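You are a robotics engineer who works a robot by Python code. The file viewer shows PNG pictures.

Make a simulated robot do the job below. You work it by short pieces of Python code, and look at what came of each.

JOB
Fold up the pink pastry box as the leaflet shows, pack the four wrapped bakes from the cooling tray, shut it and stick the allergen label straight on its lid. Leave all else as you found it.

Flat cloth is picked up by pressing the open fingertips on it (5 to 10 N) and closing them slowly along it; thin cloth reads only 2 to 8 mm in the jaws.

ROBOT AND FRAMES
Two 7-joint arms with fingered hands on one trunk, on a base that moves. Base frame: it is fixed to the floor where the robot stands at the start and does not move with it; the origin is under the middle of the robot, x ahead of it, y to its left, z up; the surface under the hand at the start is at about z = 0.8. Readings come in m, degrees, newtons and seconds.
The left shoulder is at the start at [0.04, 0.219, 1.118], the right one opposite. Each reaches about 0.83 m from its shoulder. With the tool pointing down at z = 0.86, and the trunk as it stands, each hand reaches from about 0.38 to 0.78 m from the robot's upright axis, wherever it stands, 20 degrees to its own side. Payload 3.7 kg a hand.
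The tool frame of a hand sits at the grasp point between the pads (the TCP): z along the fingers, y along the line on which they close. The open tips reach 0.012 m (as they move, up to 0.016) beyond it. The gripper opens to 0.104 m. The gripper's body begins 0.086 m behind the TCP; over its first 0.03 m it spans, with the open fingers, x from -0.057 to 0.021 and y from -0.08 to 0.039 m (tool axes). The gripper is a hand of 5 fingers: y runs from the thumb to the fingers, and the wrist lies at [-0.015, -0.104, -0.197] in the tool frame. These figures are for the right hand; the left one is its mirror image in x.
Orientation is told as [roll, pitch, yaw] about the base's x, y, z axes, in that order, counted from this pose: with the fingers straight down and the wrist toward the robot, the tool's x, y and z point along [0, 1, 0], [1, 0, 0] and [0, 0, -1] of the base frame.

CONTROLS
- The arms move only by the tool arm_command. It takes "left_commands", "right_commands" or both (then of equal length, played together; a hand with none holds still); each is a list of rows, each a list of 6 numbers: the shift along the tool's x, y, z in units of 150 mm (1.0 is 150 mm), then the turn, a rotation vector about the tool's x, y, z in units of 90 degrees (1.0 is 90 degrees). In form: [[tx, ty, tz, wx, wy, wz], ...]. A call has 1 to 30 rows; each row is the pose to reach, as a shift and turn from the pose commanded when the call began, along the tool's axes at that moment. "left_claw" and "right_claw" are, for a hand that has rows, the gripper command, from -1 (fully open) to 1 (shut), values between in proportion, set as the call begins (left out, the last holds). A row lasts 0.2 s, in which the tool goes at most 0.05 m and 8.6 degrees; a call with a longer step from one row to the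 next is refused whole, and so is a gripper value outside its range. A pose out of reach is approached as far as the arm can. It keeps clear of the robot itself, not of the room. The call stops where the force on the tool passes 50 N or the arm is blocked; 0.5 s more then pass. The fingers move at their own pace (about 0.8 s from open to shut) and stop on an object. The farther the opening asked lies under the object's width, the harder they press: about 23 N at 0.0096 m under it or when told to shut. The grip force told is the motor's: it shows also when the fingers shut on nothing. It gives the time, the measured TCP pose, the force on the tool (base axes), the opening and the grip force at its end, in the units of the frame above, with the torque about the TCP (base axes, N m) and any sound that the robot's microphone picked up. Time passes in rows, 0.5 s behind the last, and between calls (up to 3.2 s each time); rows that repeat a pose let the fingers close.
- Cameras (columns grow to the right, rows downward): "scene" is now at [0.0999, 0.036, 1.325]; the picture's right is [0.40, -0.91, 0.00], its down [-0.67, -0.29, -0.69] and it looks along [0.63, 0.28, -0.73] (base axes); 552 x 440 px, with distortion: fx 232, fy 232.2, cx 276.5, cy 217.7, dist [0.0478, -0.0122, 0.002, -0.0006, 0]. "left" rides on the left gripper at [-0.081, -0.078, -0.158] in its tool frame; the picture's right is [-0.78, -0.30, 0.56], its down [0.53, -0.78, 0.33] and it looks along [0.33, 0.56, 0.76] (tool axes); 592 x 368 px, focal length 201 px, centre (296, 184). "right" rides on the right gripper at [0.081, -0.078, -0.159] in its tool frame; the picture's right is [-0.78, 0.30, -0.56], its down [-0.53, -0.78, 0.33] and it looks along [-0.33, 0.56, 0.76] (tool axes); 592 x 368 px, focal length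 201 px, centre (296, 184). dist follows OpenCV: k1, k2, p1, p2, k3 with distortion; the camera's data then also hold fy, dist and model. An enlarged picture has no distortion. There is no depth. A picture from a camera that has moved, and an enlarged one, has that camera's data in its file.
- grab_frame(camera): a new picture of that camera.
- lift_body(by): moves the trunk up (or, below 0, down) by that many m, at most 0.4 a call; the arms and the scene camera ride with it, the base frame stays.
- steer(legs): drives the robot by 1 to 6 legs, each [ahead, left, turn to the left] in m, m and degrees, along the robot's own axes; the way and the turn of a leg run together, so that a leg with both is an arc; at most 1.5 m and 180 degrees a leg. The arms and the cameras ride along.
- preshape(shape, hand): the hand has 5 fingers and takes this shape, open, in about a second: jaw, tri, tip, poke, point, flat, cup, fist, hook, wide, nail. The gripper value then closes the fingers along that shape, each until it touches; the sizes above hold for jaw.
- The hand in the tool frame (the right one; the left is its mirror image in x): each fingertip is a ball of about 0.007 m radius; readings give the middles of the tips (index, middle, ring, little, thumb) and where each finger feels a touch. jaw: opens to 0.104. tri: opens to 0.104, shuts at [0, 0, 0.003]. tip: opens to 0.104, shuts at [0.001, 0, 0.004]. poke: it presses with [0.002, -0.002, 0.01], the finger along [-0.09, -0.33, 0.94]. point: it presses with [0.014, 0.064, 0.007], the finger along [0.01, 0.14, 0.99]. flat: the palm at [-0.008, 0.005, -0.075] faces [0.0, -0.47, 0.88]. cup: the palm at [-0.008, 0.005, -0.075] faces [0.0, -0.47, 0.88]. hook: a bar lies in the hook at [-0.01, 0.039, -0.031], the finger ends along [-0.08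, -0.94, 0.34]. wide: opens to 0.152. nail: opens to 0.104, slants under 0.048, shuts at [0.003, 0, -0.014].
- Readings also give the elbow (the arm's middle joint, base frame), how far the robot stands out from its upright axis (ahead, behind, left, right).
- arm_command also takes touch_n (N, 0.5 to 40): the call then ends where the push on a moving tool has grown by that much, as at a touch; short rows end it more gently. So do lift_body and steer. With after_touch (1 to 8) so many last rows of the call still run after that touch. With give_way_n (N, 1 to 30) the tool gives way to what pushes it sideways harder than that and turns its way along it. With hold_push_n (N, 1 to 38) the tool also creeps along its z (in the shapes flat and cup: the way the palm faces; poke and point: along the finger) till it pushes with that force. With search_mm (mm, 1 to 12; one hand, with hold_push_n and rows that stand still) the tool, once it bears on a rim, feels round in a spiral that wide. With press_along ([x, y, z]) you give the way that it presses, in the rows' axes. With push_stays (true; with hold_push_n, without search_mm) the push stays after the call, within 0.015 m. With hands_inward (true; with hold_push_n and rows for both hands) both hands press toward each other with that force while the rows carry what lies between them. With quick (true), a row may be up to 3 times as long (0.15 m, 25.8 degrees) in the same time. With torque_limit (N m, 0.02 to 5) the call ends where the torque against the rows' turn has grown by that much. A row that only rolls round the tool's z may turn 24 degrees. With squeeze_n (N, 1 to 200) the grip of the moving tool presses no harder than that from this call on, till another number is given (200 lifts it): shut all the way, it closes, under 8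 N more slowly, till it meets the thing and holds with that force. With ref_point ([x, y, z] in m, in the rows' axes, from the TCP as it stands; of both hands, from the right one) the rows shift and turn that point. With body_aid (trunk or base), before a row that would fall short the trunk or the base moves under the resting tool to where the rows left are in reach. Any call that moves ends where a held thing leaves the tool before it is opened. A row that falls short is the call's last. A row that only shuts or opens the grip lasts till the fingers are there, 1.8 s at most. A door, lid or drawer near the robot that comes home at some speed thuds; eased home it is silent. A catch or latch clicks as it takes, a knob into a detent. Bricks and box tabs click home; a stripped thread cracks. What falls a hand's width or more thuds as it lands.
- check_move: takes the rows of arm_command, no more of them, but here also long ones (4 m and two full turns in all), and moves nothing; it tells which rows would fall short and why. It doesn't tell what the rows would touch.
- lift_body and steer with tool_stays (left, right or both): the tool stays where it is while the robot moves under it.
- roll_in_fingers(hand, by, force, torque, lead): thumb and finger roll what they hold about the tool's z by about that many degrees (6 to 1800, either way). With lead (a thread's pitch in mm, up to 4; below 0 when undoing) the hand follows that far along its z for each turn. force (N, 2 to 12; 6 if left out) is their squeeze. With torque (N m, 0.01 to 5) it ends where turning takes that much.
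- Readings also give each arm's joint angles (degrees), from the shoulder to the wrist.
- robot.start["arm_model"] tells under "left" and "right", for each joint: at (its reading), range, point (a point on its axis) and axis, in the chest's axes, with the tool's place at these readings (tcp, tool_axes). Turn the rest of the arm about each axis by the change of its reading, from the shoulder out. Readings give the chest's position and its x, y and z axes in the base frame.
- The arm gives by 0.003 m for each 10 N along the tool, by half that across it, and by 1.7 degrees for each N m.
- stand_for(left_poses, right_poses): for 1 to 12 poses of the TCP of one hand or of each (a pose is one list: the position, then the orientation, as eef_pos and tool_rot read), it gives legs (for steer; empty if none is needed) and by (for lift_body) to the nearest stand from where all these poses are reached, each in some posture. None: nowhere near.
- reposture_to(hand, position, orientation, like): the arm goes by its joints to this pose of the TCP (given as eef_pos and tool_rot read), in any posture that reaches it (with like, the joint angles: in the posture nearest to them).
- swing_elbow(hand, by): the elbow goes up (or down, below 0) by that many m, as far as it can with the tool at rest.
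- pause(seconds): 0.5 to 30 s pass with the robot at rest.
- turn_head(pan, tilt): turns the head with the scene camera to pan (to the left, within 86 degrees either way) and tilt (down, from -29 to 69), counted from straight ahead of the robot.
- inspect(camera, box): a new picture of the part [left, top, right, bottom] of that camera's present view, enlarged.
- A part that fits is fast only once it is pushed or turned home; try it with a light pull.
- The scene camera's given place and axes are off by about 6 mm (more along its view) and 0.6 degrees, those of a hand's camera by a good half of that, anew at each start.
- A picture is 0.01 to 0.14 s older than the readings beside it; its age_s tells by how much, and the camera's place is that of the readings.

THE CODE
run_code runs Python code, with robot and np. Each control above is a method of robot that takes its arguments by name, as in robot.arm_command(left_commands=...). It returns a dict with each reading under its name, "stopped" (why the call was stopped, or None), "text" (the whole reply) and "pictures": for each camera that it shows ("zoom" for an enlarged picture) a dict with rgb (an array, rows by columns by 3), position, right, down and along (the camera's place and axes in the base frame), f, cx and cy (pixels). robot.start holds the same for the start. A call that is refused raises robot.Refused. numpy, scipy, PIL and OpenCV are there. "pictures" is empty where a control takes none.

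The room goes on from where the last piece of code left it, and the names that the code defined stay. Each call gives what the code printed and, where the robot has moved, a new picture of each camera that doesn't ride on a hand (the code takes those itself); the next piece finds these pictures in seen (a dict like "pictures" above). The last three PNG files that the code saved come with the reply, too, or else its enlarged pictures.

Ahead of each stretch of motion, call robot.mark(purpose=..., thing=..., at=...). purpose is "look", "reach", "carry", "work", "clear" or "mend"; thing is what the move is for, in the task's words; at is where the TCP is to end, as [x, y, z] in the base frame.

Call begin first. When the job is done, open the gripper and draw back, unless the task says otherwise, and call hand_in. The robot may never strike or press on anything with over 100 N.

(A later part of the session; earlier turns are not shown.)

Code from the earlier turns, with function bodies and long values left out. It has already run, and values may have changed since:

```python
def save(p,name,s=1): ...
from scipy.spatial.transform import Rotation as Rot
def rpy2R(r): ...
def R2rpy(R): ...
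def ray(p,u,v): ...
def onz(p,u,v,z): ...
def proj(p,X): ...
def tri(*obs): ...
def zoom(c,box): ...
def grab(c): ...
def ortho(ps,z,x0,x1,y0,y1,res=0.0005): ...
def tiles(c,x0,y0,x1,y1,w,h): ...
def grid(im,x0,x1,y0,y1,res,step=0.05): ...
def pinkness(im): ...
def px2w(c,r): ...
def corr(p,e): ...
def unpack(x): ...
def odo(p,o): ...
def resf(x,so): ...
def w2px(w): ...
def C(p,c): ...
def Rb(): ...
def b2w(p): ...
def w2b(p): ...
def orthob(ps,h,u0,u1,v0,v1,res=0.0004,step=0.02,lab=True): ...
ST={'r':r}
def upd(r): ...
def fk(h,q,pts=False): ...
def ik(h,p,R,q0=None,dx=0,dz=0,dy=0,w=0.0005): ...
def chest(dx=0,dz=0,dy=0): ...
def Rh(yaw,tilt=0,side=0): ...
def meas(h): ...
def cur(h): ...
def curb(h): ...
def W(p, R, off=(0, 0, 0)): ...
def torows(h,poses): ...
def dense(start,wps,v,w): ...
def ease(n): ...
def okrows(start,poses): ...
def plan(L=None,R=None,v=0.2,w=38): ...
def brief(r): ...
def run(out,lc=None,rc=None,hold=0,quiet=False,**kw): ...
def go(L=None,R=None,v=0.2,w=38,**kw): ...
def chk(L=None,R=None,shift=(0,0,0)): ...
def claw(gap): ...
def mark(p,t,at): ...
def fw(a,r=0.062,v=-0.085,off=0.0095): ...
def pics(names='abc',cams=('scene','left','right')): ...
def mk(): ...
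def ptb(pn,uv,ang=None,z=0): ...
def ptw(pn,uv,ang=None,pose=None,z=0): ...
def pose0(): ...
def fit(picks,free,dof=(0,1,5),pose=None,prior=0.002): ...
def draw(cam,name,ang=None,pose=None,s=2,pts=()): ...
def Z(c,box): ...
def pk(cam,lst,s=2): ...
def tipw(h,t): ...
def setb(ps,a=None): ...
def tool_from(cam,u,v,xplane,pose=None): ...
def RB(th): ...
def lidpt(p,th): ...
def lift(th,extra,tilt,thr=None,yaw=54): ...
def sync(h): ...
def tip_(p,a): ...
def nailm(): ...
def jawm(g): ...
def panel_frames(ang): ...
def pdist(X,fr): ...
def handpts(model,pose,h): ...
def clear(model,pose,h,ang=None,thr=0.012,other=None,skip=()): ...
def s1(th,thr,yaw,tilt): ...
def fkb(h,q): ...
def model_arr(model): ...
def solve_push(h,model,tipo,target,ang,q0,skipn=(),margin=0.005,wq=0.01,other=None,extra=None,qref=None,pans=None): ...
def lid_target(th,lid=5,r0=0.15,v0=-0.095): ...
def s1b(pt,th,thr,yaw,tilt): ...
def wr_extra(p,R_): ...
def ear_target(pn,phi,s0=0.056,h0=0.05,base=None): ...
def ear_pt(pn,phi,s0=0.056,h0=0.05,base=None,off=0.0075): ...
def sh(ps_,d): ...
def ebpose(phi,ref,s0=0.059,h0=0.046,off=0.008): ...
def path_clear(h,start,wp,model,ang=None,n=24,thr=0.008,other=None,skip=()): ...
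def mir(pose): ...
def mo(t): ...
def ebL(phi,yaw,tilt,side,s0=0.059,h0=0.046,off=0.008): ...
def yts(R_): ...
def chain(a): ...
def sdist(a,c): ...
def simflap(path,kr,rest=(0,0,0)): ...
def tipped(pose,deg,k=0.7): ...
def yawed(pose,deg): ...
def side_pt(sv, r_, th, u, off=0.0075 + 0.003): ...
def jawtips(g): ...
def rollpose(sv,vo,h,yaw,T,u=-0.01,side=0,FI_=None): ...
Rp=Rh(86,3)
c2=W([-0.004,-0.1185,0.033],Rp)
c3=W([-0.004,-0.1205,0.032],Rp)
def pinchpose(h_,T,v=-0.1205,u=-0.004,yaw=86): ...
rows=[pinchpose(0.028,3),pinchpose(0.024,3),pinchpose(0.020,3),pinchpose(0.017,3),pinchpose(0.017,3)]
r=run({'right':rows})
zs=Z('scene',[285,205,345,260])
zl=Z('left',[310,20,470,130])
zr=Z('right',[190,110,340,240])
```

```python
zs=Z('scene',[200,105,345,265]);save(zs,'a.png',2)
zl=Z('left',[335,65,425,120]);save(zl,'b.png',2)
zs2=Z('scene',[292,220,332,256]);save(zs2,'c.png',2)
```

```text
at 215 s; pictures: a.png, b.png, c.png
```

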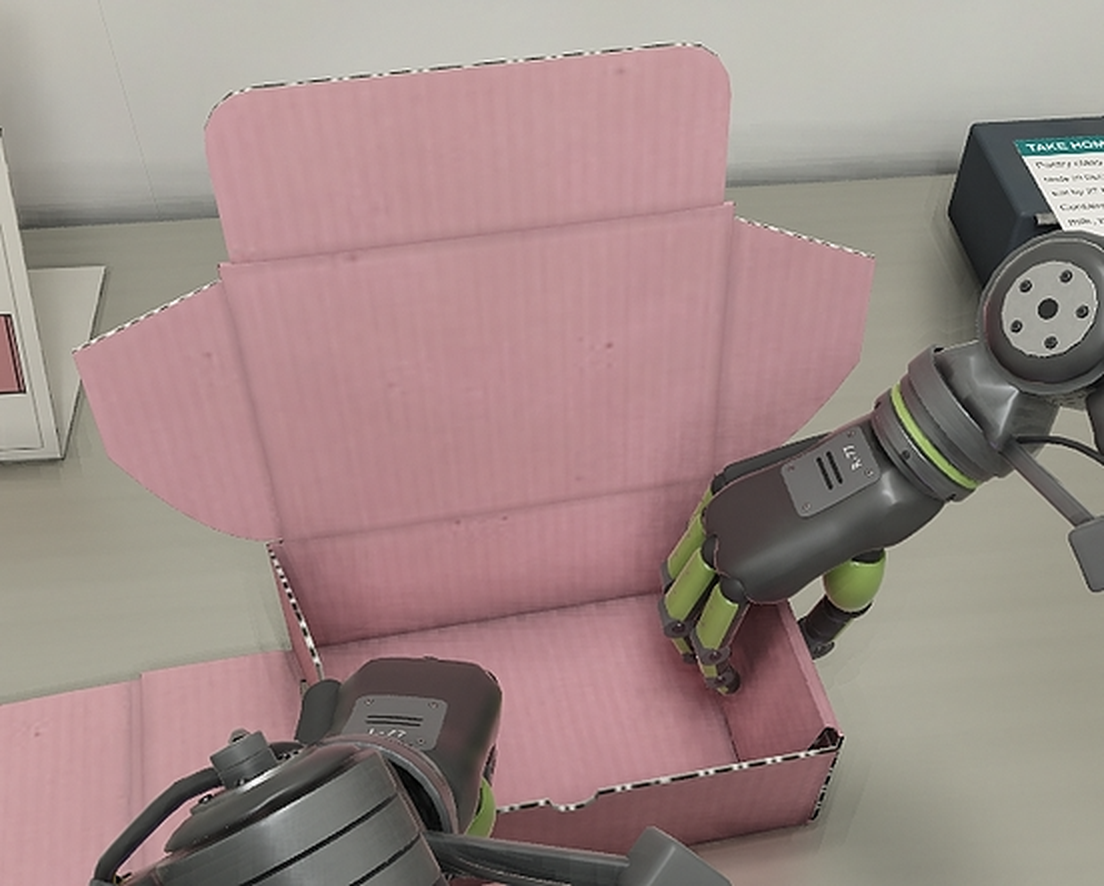

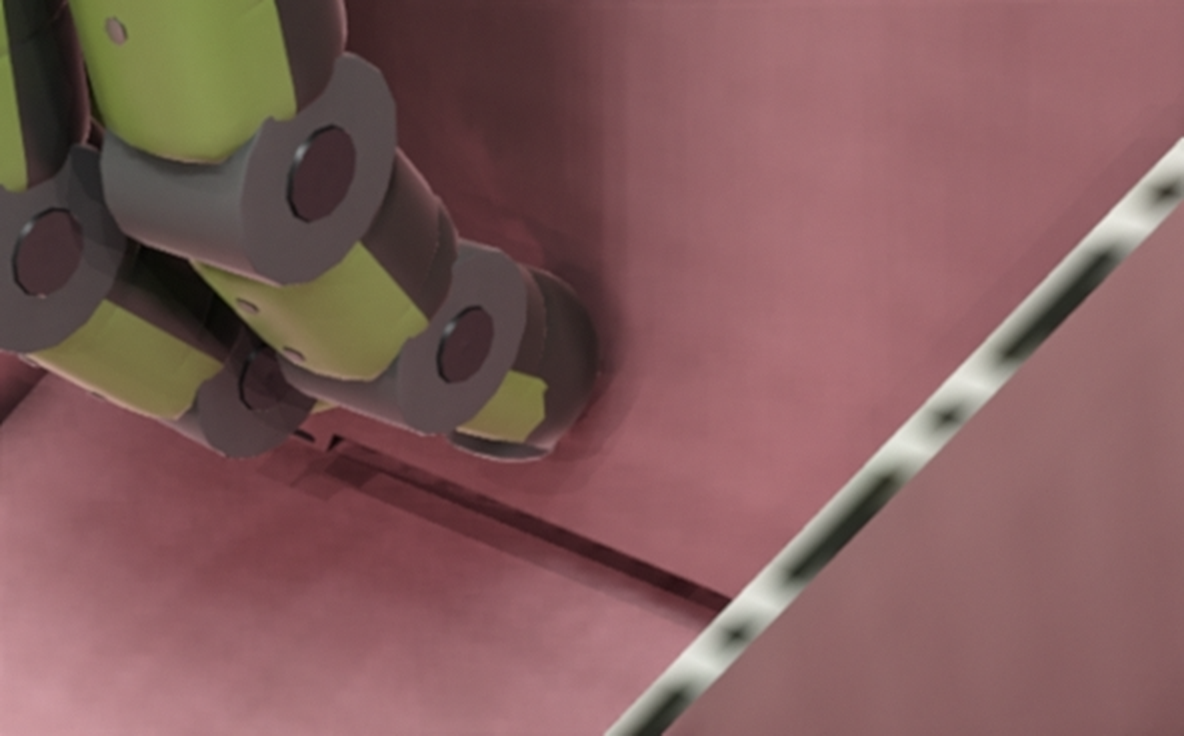

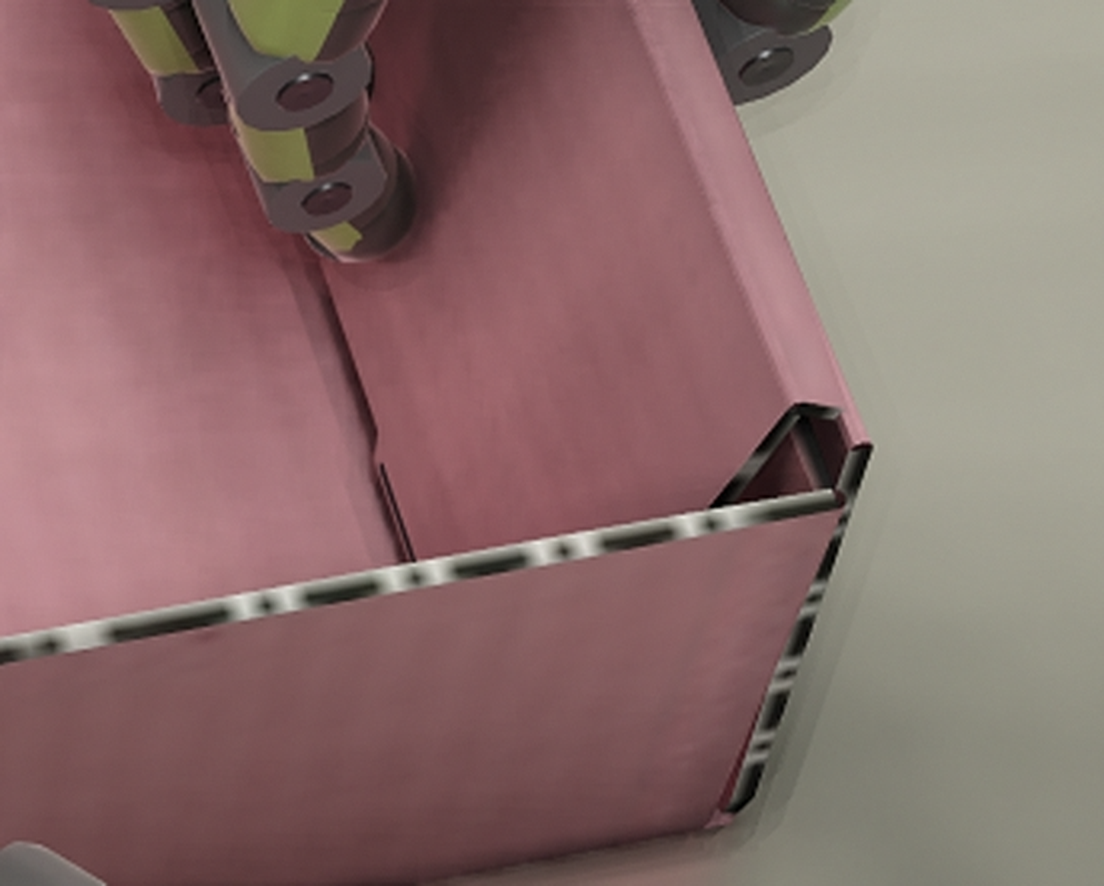

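```python
picks=pk(zs,[(270,543,'B',(0.157,0.1205)),(141,674,'oL',(0.08,0.202)),(219,265,'lid',(0.31,0.1125)),(733,203,'lid',(0.31,-0.1125))])+pk(zs2,[(836,492,'F',(-0.157,-0.1205)),(856,448,'oR',(-0.08,-0.202)),(802,418,'sR',(-0.076,-0.209)),(730,803,'oR',(-0.08,-0.124))])
ps,a=fit(picks,['F','B','oR','sR'],dof=(0,1,5))
Rbx=Rot.from_euler('z',ps[5],degrees=True).as_matrix()
def inb(X): return Rbx.T@(X-ps[:3])
for nm,cam,uv in [('tab root F',zs2,(377,432)),('tab dark',zs2,(381,464)),('edge',zs2,(322,265)),('tab root B',zl,(340,438)),('tab tip B',zl,(330,450))]:
    print(nm,[inb(onz(cam,(uv[0]+.5)/2-.5,(uv[1]+.5)/2-.5,0.8035+h)).round(4).tolist() for h in (0,0.004,0.008)])
for i in (0,1,2,4): print(inb(tipw('right',ST['r']['right_fingertips'][i])).round(4))
```

```text
pose [ 0.472   0.3368  0.8035  0.      0.     18.8051] {'F': 84.2, 'B': 81.4, 'oR': 88.5, 'sR': 79.0} res mm [0.7 1.4 0.8 1.4 0.5 1.1 0.7 1.6]
tab root F [[-0.023, -0.0979, 0.0], [-0.0254, -0.0968, 0.004], [-0.0278, -0.0956, 0.008]]
tab dark [[-0.0274, -0.0971, 0.0], [-0.0298, -0.096, 0.004], [-0.0322, -0.0948, 0.008]]
edge [[0.0014, -0.0982, 0.0], [-0.0012, -0.097, 0.004], [-0.0037, -0.0959, 0.008]]
tab root B [[0.031, -0.1002, 0.0], [0.0266, -0.0982, 0.004], [0.0223, -0.0962, 0.008]]
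tab tip B [[0.0309, -0.0986, 0.0], [0.0265, -0.0966, 0.004], [0.0222, -0.0947, 0.008]]
[-0.0096 -0.0959  0.0275]
[ 0.0087 -0.0954  0.0281]
[ 0.0253 -0.0967  0.0326]
[-0.0047 -0.1282  0.0289]
at 215 s; pictures: none, as the robot has not moved
```

```python
setb(ps,a);print(curb('right')[0],yts(curb('right')[1]),curb('left')[0]);sync('right');print(w2b(cur('right')[0]))
low=pinchpose(0.017,2,v=-0.1125,u=-0.006,yaw=88)
r=run({'right':[low,low,low]},rc=1,squeeze_n=8)
print(ST['r']['right_fingertips'])
zs=Z('scene',[285,205,345,260]);save(zs,'a.png',2)
zl=Z('left',[310,20,470,130]);save(zl,'b.png',2)
```

```text
[-0.0027 -0.1146  0.0301] [88.3949  3.4    -0.2   ] [-0.0815  0.0553  0.0545]
[-0.0021 -0.1154  0.0164]
t=215.7 stopped=None
 l p=[-0.0811  0.0535  0.0545] rpy=[  0.5  -4.9 -16. ] F=[ 0.2 -0.5  6.2] gap=0.0001 gf=19.9 q=[  29   23  -60  130    0 -102   59]
 r p=[-0.0044 -0.1117  0.0265] rpy=[ 0.1 -2.  87.8] F=[ 0.8  0.4 13.6] gap=0.0238 gf=8.2 q=[ 49  28 -48  77  86 -82 -67]
 # left_mean force: [0.34, -1.36, 6.28]
 # left_touch: [[-0.0068, 0.0, 0.0041], [0.009, -0.0039, 0.0042], [0.0244, -0.0087, -0.0019], -, [0.0002, -0.005, 0.0033]]
 # right_mean force: [1.96, -1.19, 17.08]
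 # right_touch: [[0.0069, 0.0132, 0.0049], [-0.0113, 0.0143, 0.0047], [-0.0285, 0.0132, 0.001], -, [0.0002, -0.0109, 0.0024]]
 # right joints allow a turn about the tool's z of: [150.0, -110.0]
[[0.0061, 0.0186, 0.004], [-0.0108, 0.0194, 0.0032], [-0.0278, 0.0191, 0.0006], [-0.0428, 0.0169, -0.0126], [-0.0007, -0.0175, 0.0022]]
at 216 s; pictures: scene, a.png, b.png
```

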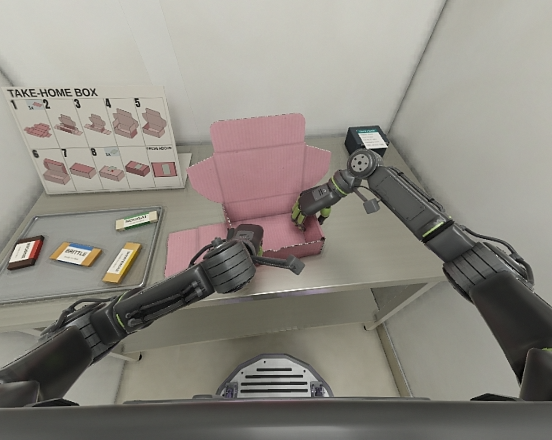

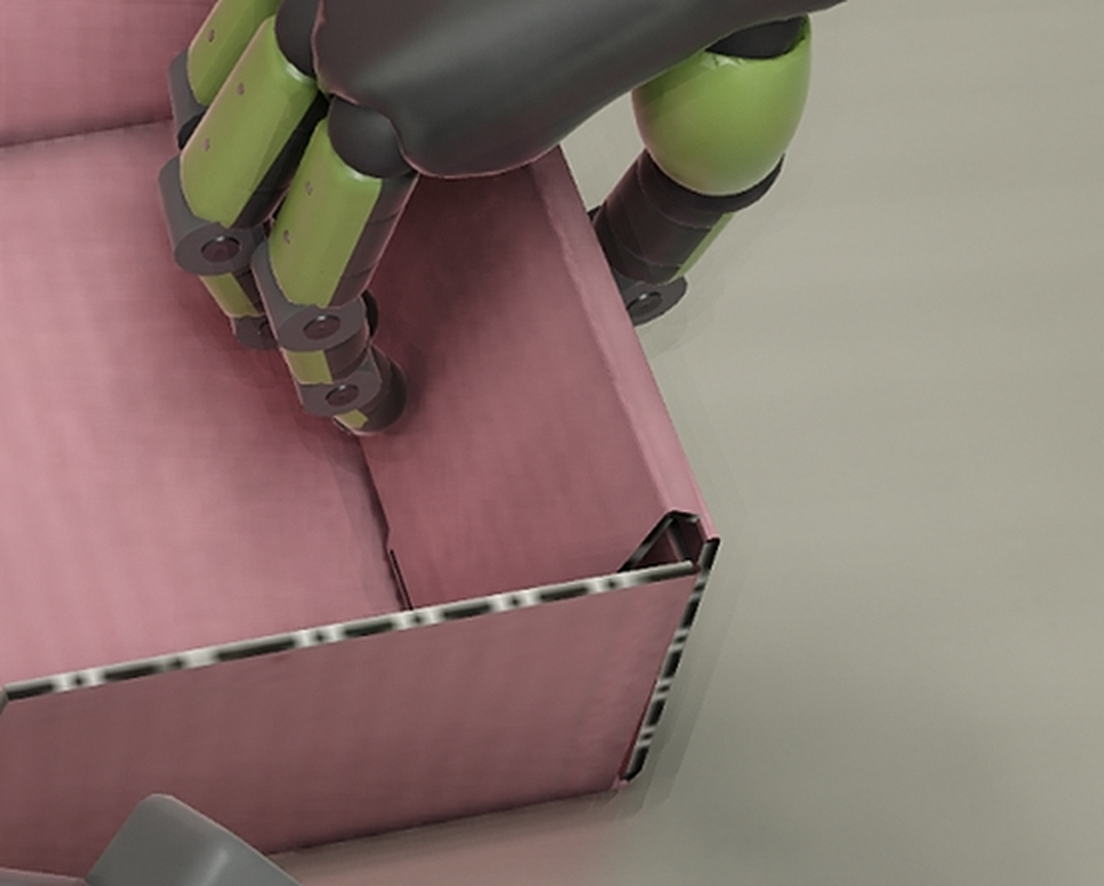

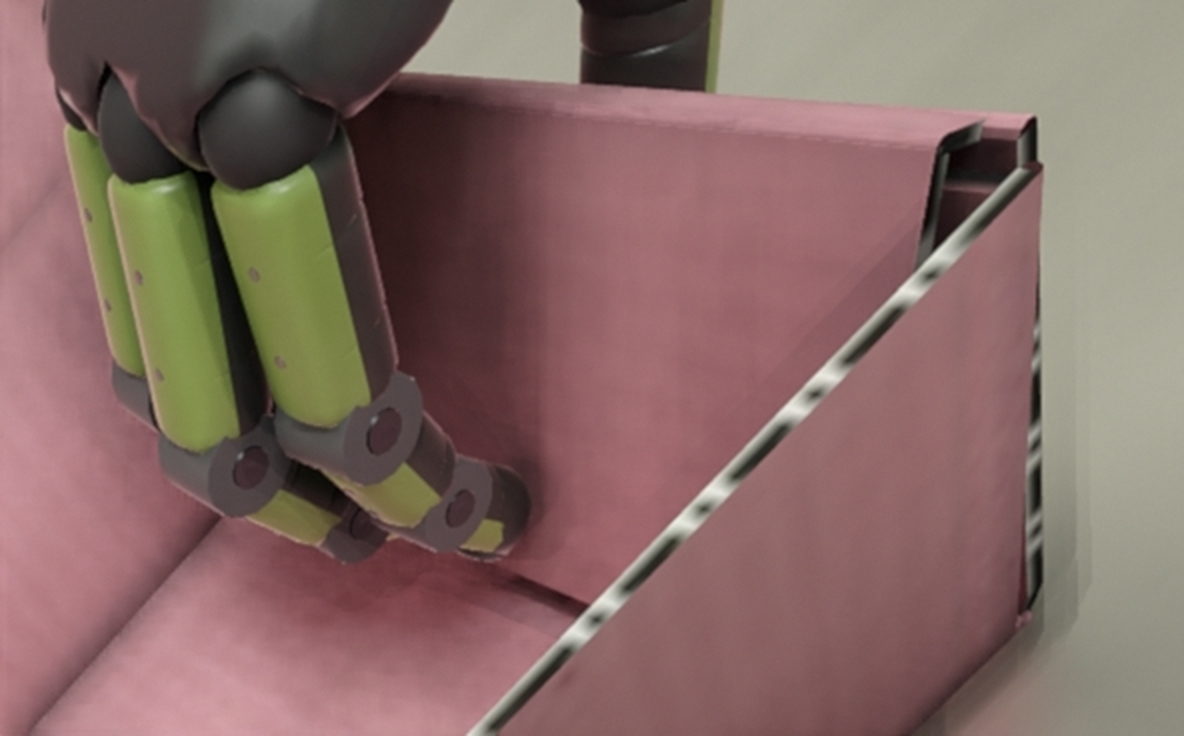

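```python
sync('right')
low=pinchpose(0.0145,2,v=-0.1115,u=-0.006,yaw=88)
r=run({'right':[low,low,low]},rc=1,squeeze_n=4)
print(ST['r']['right_fingertips'])
zs=Z('scene',[285,205,345,260]);save(zs,'a.png',2)
zl=Z('left',[310,20,470,130]);save(zl,'b.png',2)
```

```text
t=216.5 stopped=None
 l p=[-0.081   0.0535  0.0545] rpy=[  0.5  -4.9 -16. ] F=[-0.7 -1.   6.7] gap=0.0001 gf=19.8 q=[  29   23  -60  130    0 -102   59]
 r p=[-0.0041 -0.1113  0.0203] rpy=[-0.  -1.9 88.1] F=[1.6 0.8 9.2] gap=0.0239 gf=4.1 q=[ 48  27 -48  76  86 -82 -68]
 # left_mean force: [0.29, -1.9, 6.11]
 # left_touch: [[-0.0075, 0.0, 0.0034], [0.0092, -0.0039, 0.0037], [0.0247, -0.0087, -0.002], -, [0.001, -0.0045, 0.0032]]
 # right_mean force: [0.14, 1.03, 10.7]
 # right_touch: [[0.0058, 0.0136, 0.0051], [-0.0113, 0.0149, 0.0047], [-0.0284, 0.0136, 0.0014], -, [0.0, -0.0131, 0.0036]]
 # right joints allow a turn about the tool's z of: [160.0, -110.0]
[[0.0055, 0.019, 0.0039], [-0.0109, 0.0201, 0.0041], [-0.0276, 0.0195, 0.0005], [-0.0428, 0.0169, -0.0126], [-0.0001, -0.0173, 0.0027]]
at 217 s; pictures: scene, a.png, b.png
```

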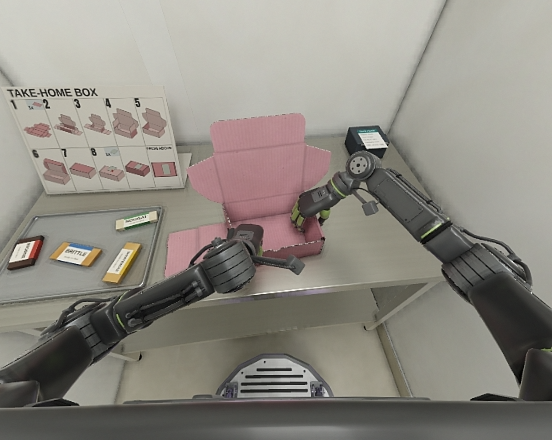

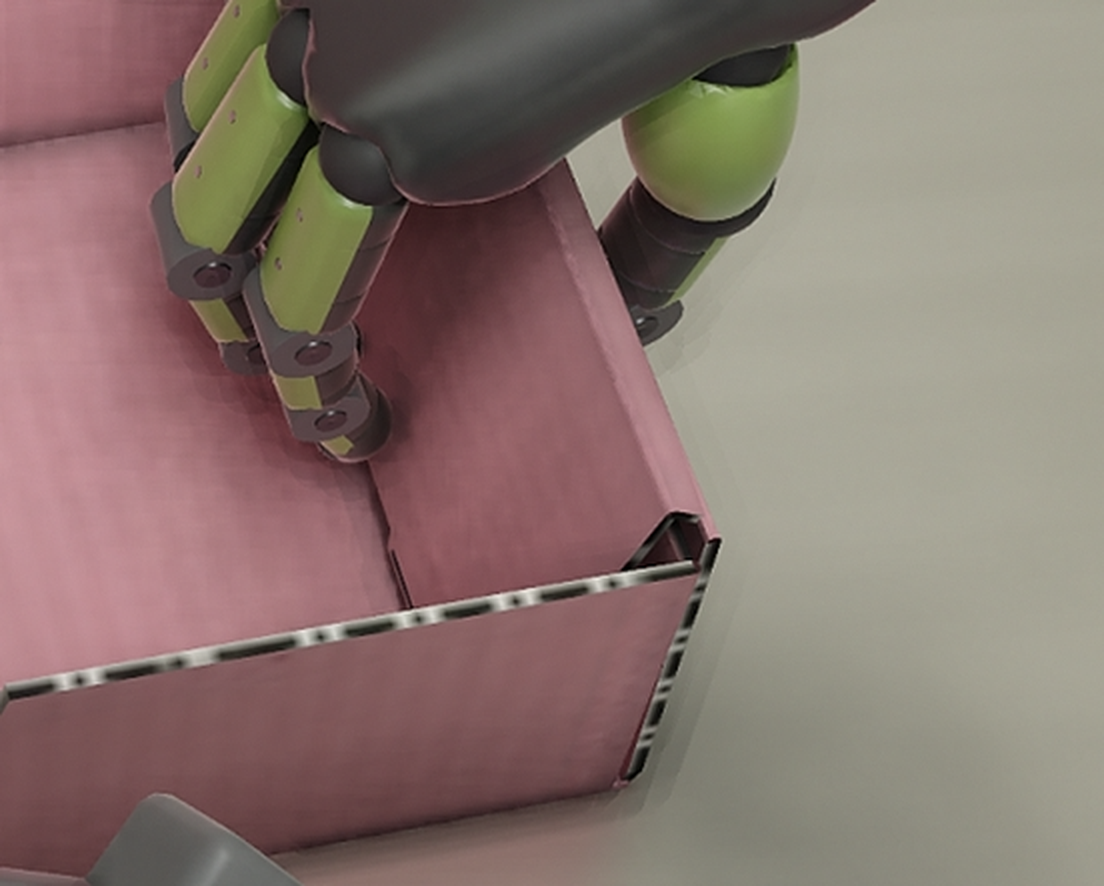

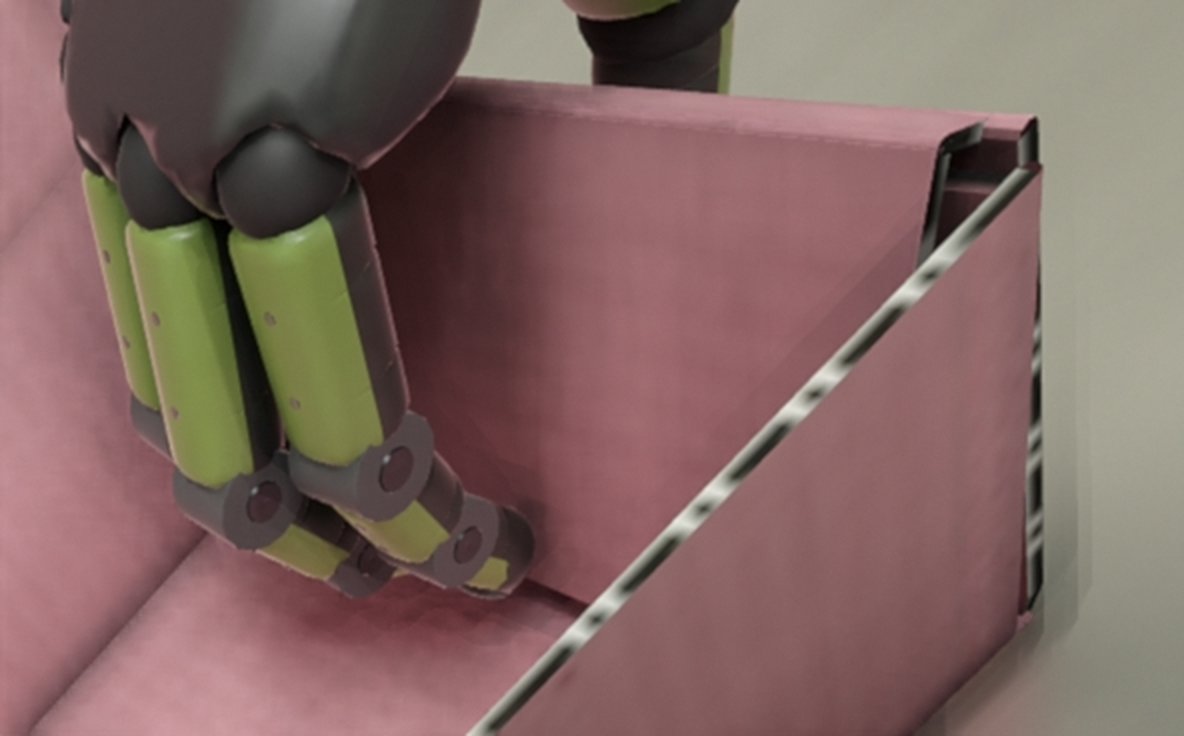

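```python
sync('right')
rows=[pinchpose(0.0175,2,v=-0.112,u=-0.005,yaw=88),pinchpose(0.018,2,v=-0.1125,u=-0.005,yaw=88),pinchpose(0.0185,2,v=-0.113,u=-0.005,yaw=88),pinchpose(0.019,4,v=-0.114,u=-0.005,yaw=88),pinchpose(0.019,6,v=-0.115,u=-0.005,yaw=88),pinchpose(0.019,8,v=-0.116,u=-0.005,yaw=88),pinchpose(0.019,8,v=-0.116,u=-0.005,yaw=88)]
r=run({'right':rows},rc=1,squeeze_n=200)
print(ST['r']['right_fingertips'])
zs=Z('scene',[285,205,345,260]);save(zs,'a.png',2)
zl=Z('left',[310,20,470,130]);save(zl,'b.png',2)
zr=Z('right',[190,110,340,240]);save(zr,'c.png',2)
```

```text
t=218.4 stopped=None
 l p=[-0.0797  0.0544  0.0548] rpy=[  0.5  -4.9 -16. ] F=[ 1.  -1.4  5.9] gap=0.0001 gf=20.1 q=[  29   23  -60  130    0 -102   59]
 r p=[-0.0054 -0.1171  0.0185] rpy=[ 0.4 -7.2 88.2] F=[-1.9  2.2 -0.8] gap=0.0212 gf=23.4 q=[ 47  28 -45  74  90 -82 -72]
 # left_touch: [[-0.007, -0.0002, 0.0041], [0.0085, -0.004, 0.0045], [0.0249, -0.0096, -0.0023], -, [0.0003, -0.0043, 0.0029]]
 # right_touch: [[0.005, 0.0132, 0.0041], [-0.0114, 0.0137, 0.0042], [-0.0271, 0.0129, -0.0006], [-0.0416, 0.0128, -0.0121], [-0.0002, -0.0091, 0.0016]]
 # right joints allow a turn about the tool's z of: [150.0, -110.0]
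[[0.0044, 0.0182, 0.0039], [-0.0111, 0.0193, 0.0035], [-0.0269, 0.0191, 0.0003], [-0.0423, 0.0166, -0.012], [-0.0003, -0.0129, 0.0013]]
at 218 s; pictures: scene, a.png, b.png, c.png
```

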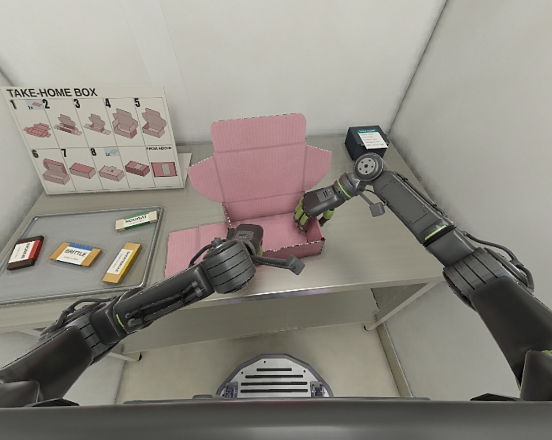

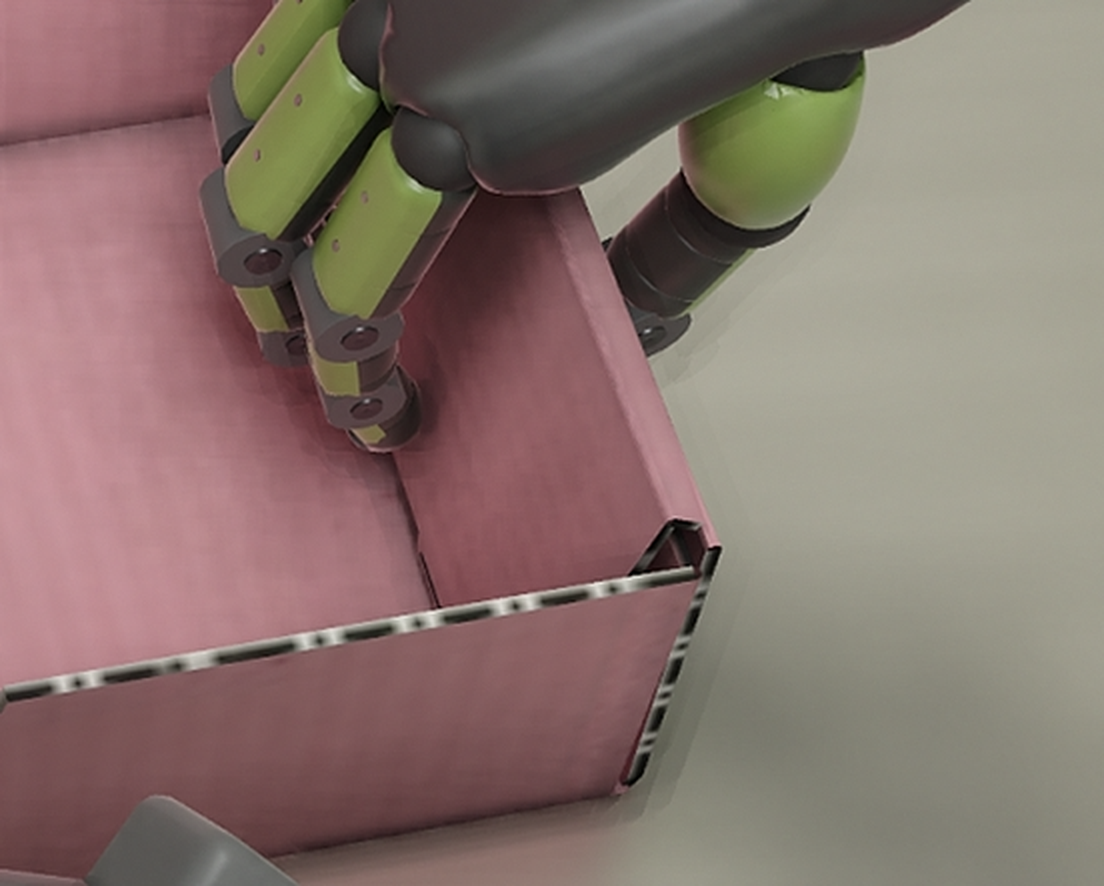

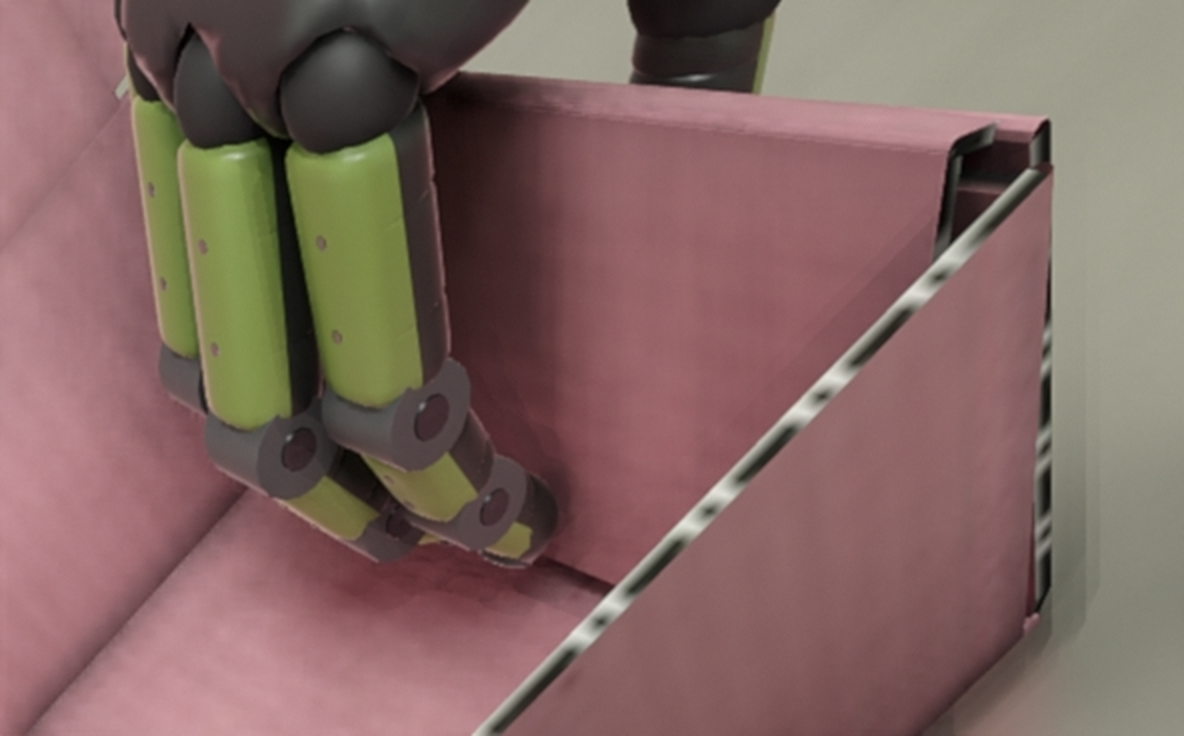

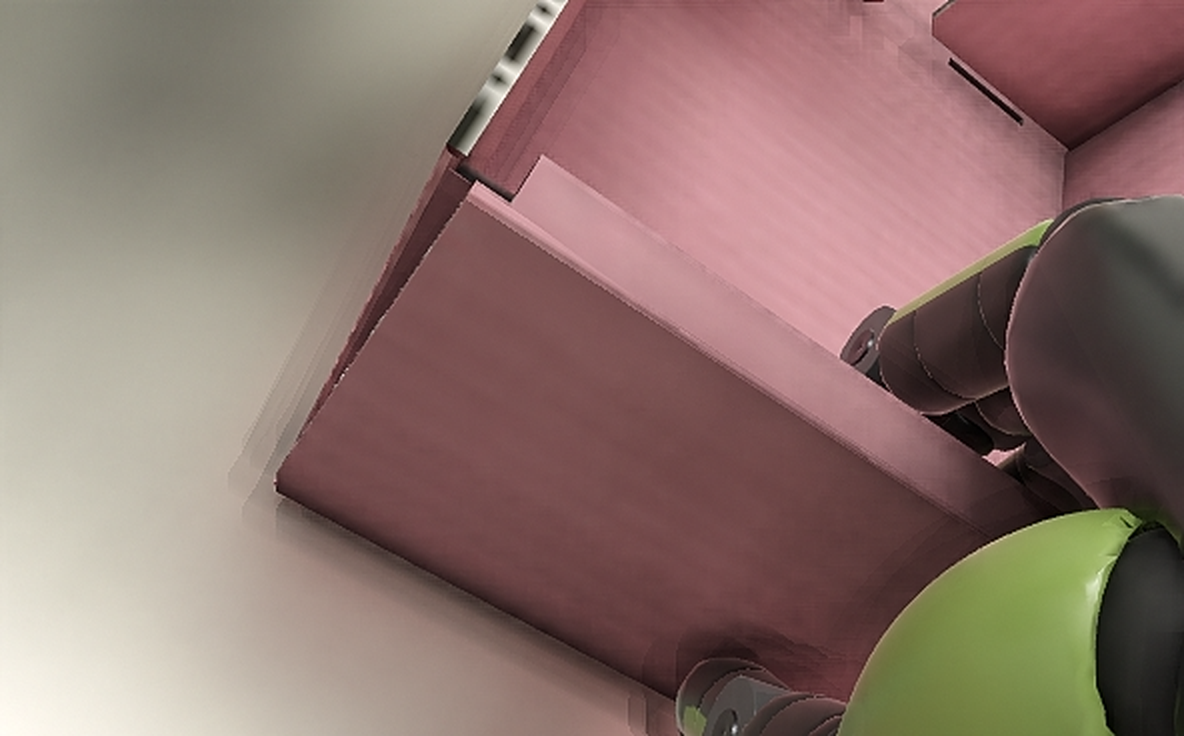

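```python
rows=[pinchpose(0.019,9,v=-0.119,u=-0.005,yaw=88),pinchpose(0.019,10,v=-0.122,u=-0.005,yaw=88),pinchpose(0.019,11,v=-0.125,u=-0.005,yaw=88),pinchpose(0.019,11,v=-0.127,u=-0.005,yaw=88),pinchpose(0.019,11,v=-0.127,u=-0.005,yaw=88),pinchpose(0.019,11,v=-0.127,u=-0.005,yaw=88)]
r=run({'right':rows})
print(ST['r']['right_fingertips'],r['right_wrist_torque'])
zs=Z('scene',[285,205,345,260]);save(zs,'a.png',2)
zl=Z('left',[310,20,470,130]);save(zl,'b.png',2)
```

```text
t=219.7 stopped=None
 l p=[-0.0788  0.0527  0.0547] rpy=[  0.4  -5.2 -16. ] F=[ 4.7 -6.8  4.9] gap=0.0001 gf=20.2 q=[  29   23  -60  130    0 -102   59]
 r p=[-0.0069 -0.1227  0.0195] rpy=[  0.6 -10.7  88.7] F=[-4.6  7.5  0.3] gap=0.0199 gf=23.0 q=[ 46  28 -44  71  93 -83 -76]
 # left_mean force: [6.43, -4.65, 5.21]
 # left_touch: [[-0.0065, 0.0007, 0.005], [0.0097, -0.0034, 0.0046], [0.0248, -0.0068, -0.0011], -, [0.0008, -0.0038, 0.0039]]
 # right_mean force: [-7.19, 6.27, -0.17]
 # right_touch: [[0.006, 0.0148, 0.0035], [-0.0116, 0.014, 0.0034], [-0.0268, 0.0143, 0.0002], [-0.0419, 0.0145, -0.0115], [0.0008, -0.0059, 0.0019]]
 # right joints allow a turn about the tool's z of: [150.0, -110.0]
[[0.0066, 0.0194, 0.004], [-0.0111, 0.0193, 0.0035], [-0.0269, 0.0191, 0.0003], [-0.0419, 0.0183, -0.0114], [0.0011, -0.0107, 0.0004]] [-0.11, -0.06, 0.26]
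at 220 s; pictures: scene, a.png, b.png
```

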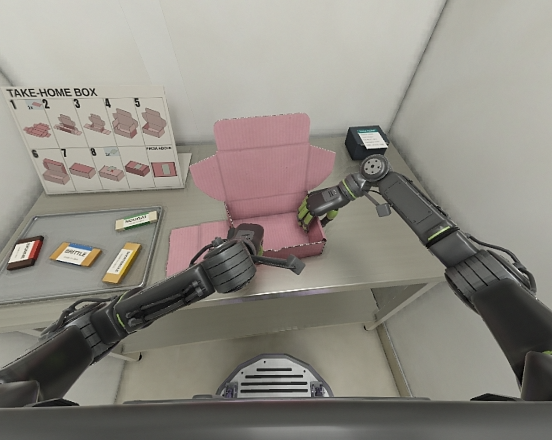

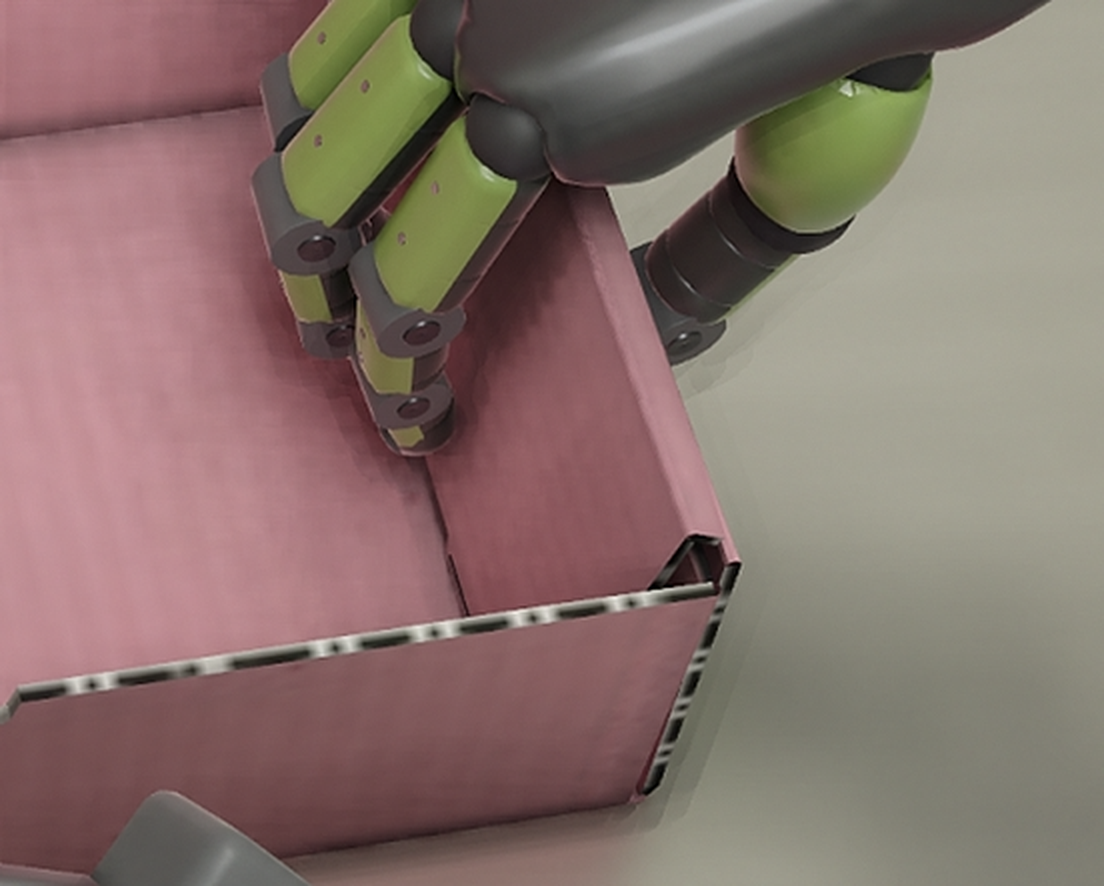

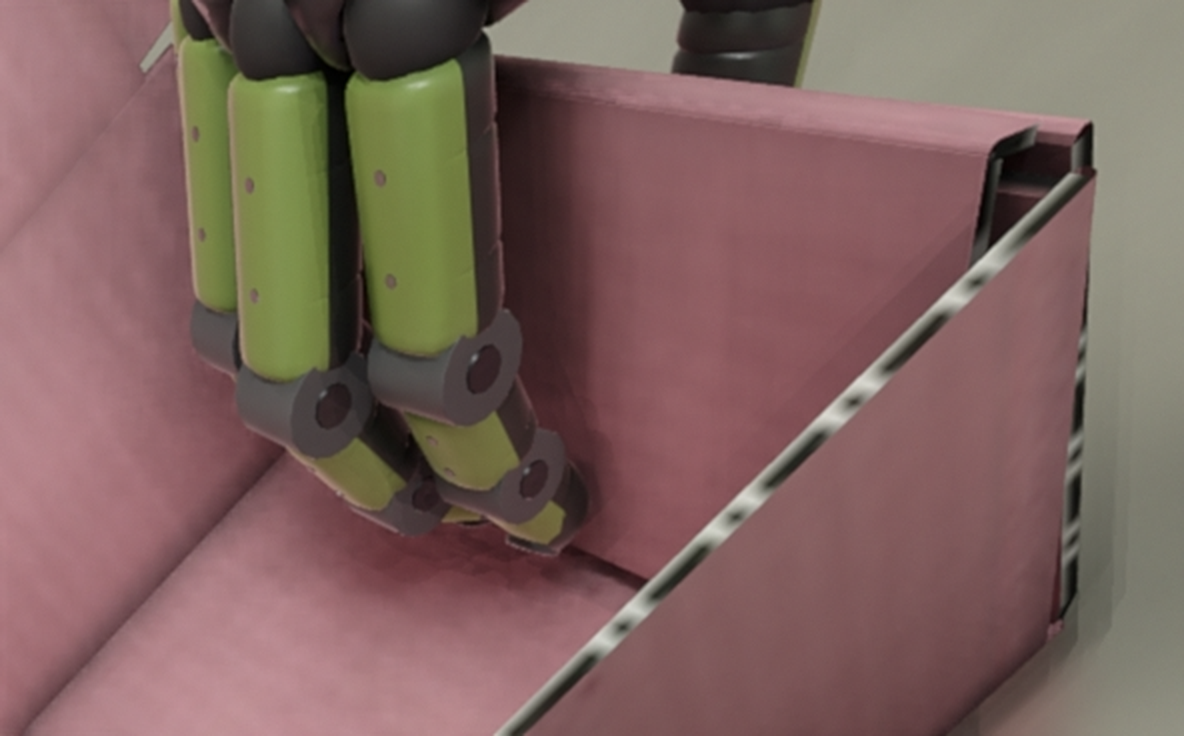

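```python
rows=[pinchpose(0.019,11,v=v_,u=-0.006,yaw=87) for v_ in (-0.131,-0.135,-0.139,-0.142,-0.142,-0.142)]
r=run({'right':rows},touch_n=14)
print(ST['r']['right_fingertips'],r['right_wrist_torque'])
zs=Z('scene',[285,205,345,260]);save(zs,'a.png',2)
zl=Z('left',[310,20,470,130]);save(zl,'b.png',2)
```

```text
t=221.3 stopped=None
 l p=[-0.0786  0.0497  0.0546] rpy=[  0.1  -5.3 -16.4] F=[  7.6 -13.6   2.6] gap=0.0001 gf=20.2 q=[  29   23  -60  130    0 -101   59]
 r p=[-0.0091 -0.1343  0.0191] rpy=[  0.7 -11.   87.9] F=[-6.4 14.5 -0.1] gap=0.0195 gf=22.7 q=[ 45  30 -42  72  94 -83 -77]
 # left_mean force: [11.31, -10.33, 3.15]
 # left_touch: [[-0.0082, 0.0032, 0.0042], [0.0095, -0.001, 0.0041], [0.0276, -0.0058, 0.0004], -, [-0.0041, -0.0011, 0.0017]]
 # right_mean force: [-12.01, 11.93, 0.73]
 # right_touch: [[0.0067, 0.0167, 0.0048], [-0.0099, 0.0172, 0.0046], [-0.0291, 0.0158, -0.0005], [-0.0423, 0.0162, -0.0119], [0.0024, -0.0018, 0.0014]]
 # right joints allow a turn about the tool's z of: [160.0, -100.0]
[[0.0058, 0.0213, 0.0047], [-0.01, 0.0221, 0.004], [-0.0279, 0.0211, 0.0009], [-0.0412, 0.0202, -0.012], [0.0014, -0.0074, 0.0]] [-0.03, -0.09, 0.37]
at 221 s; pictures: scene, a.png, b.png
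```

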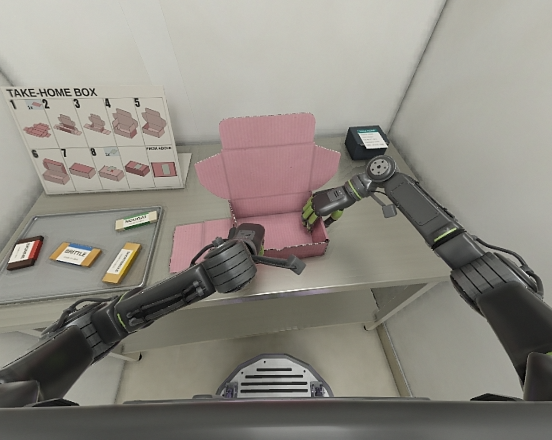

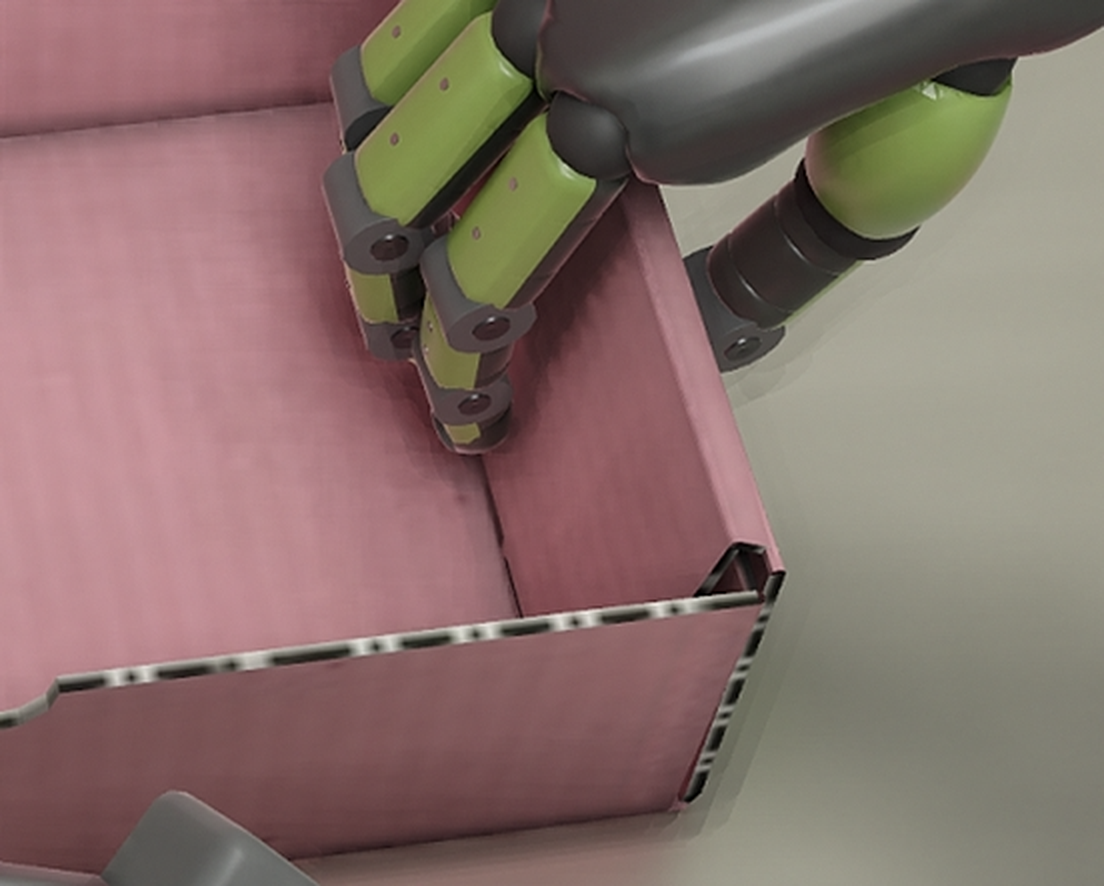

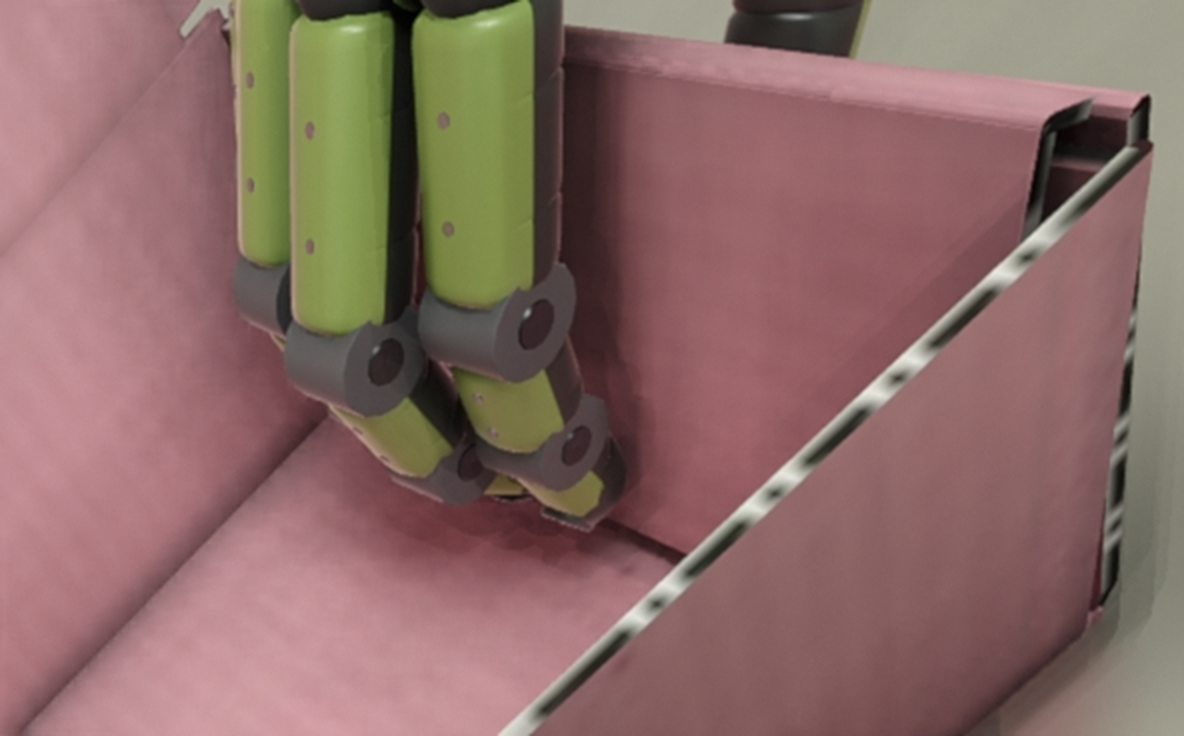

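```python
zs=Z('scene',[205,110,345,265]);save(zs,'a.png',2)
zs2=Z('scene',[296,224,334,258]);save(zs2,'b.png',2)
zr=Z('right',[195,115,305,215]);save(zr,'c.png',2)
```

```text
at 221 s; pictures: a.png, b.png, c.png
```

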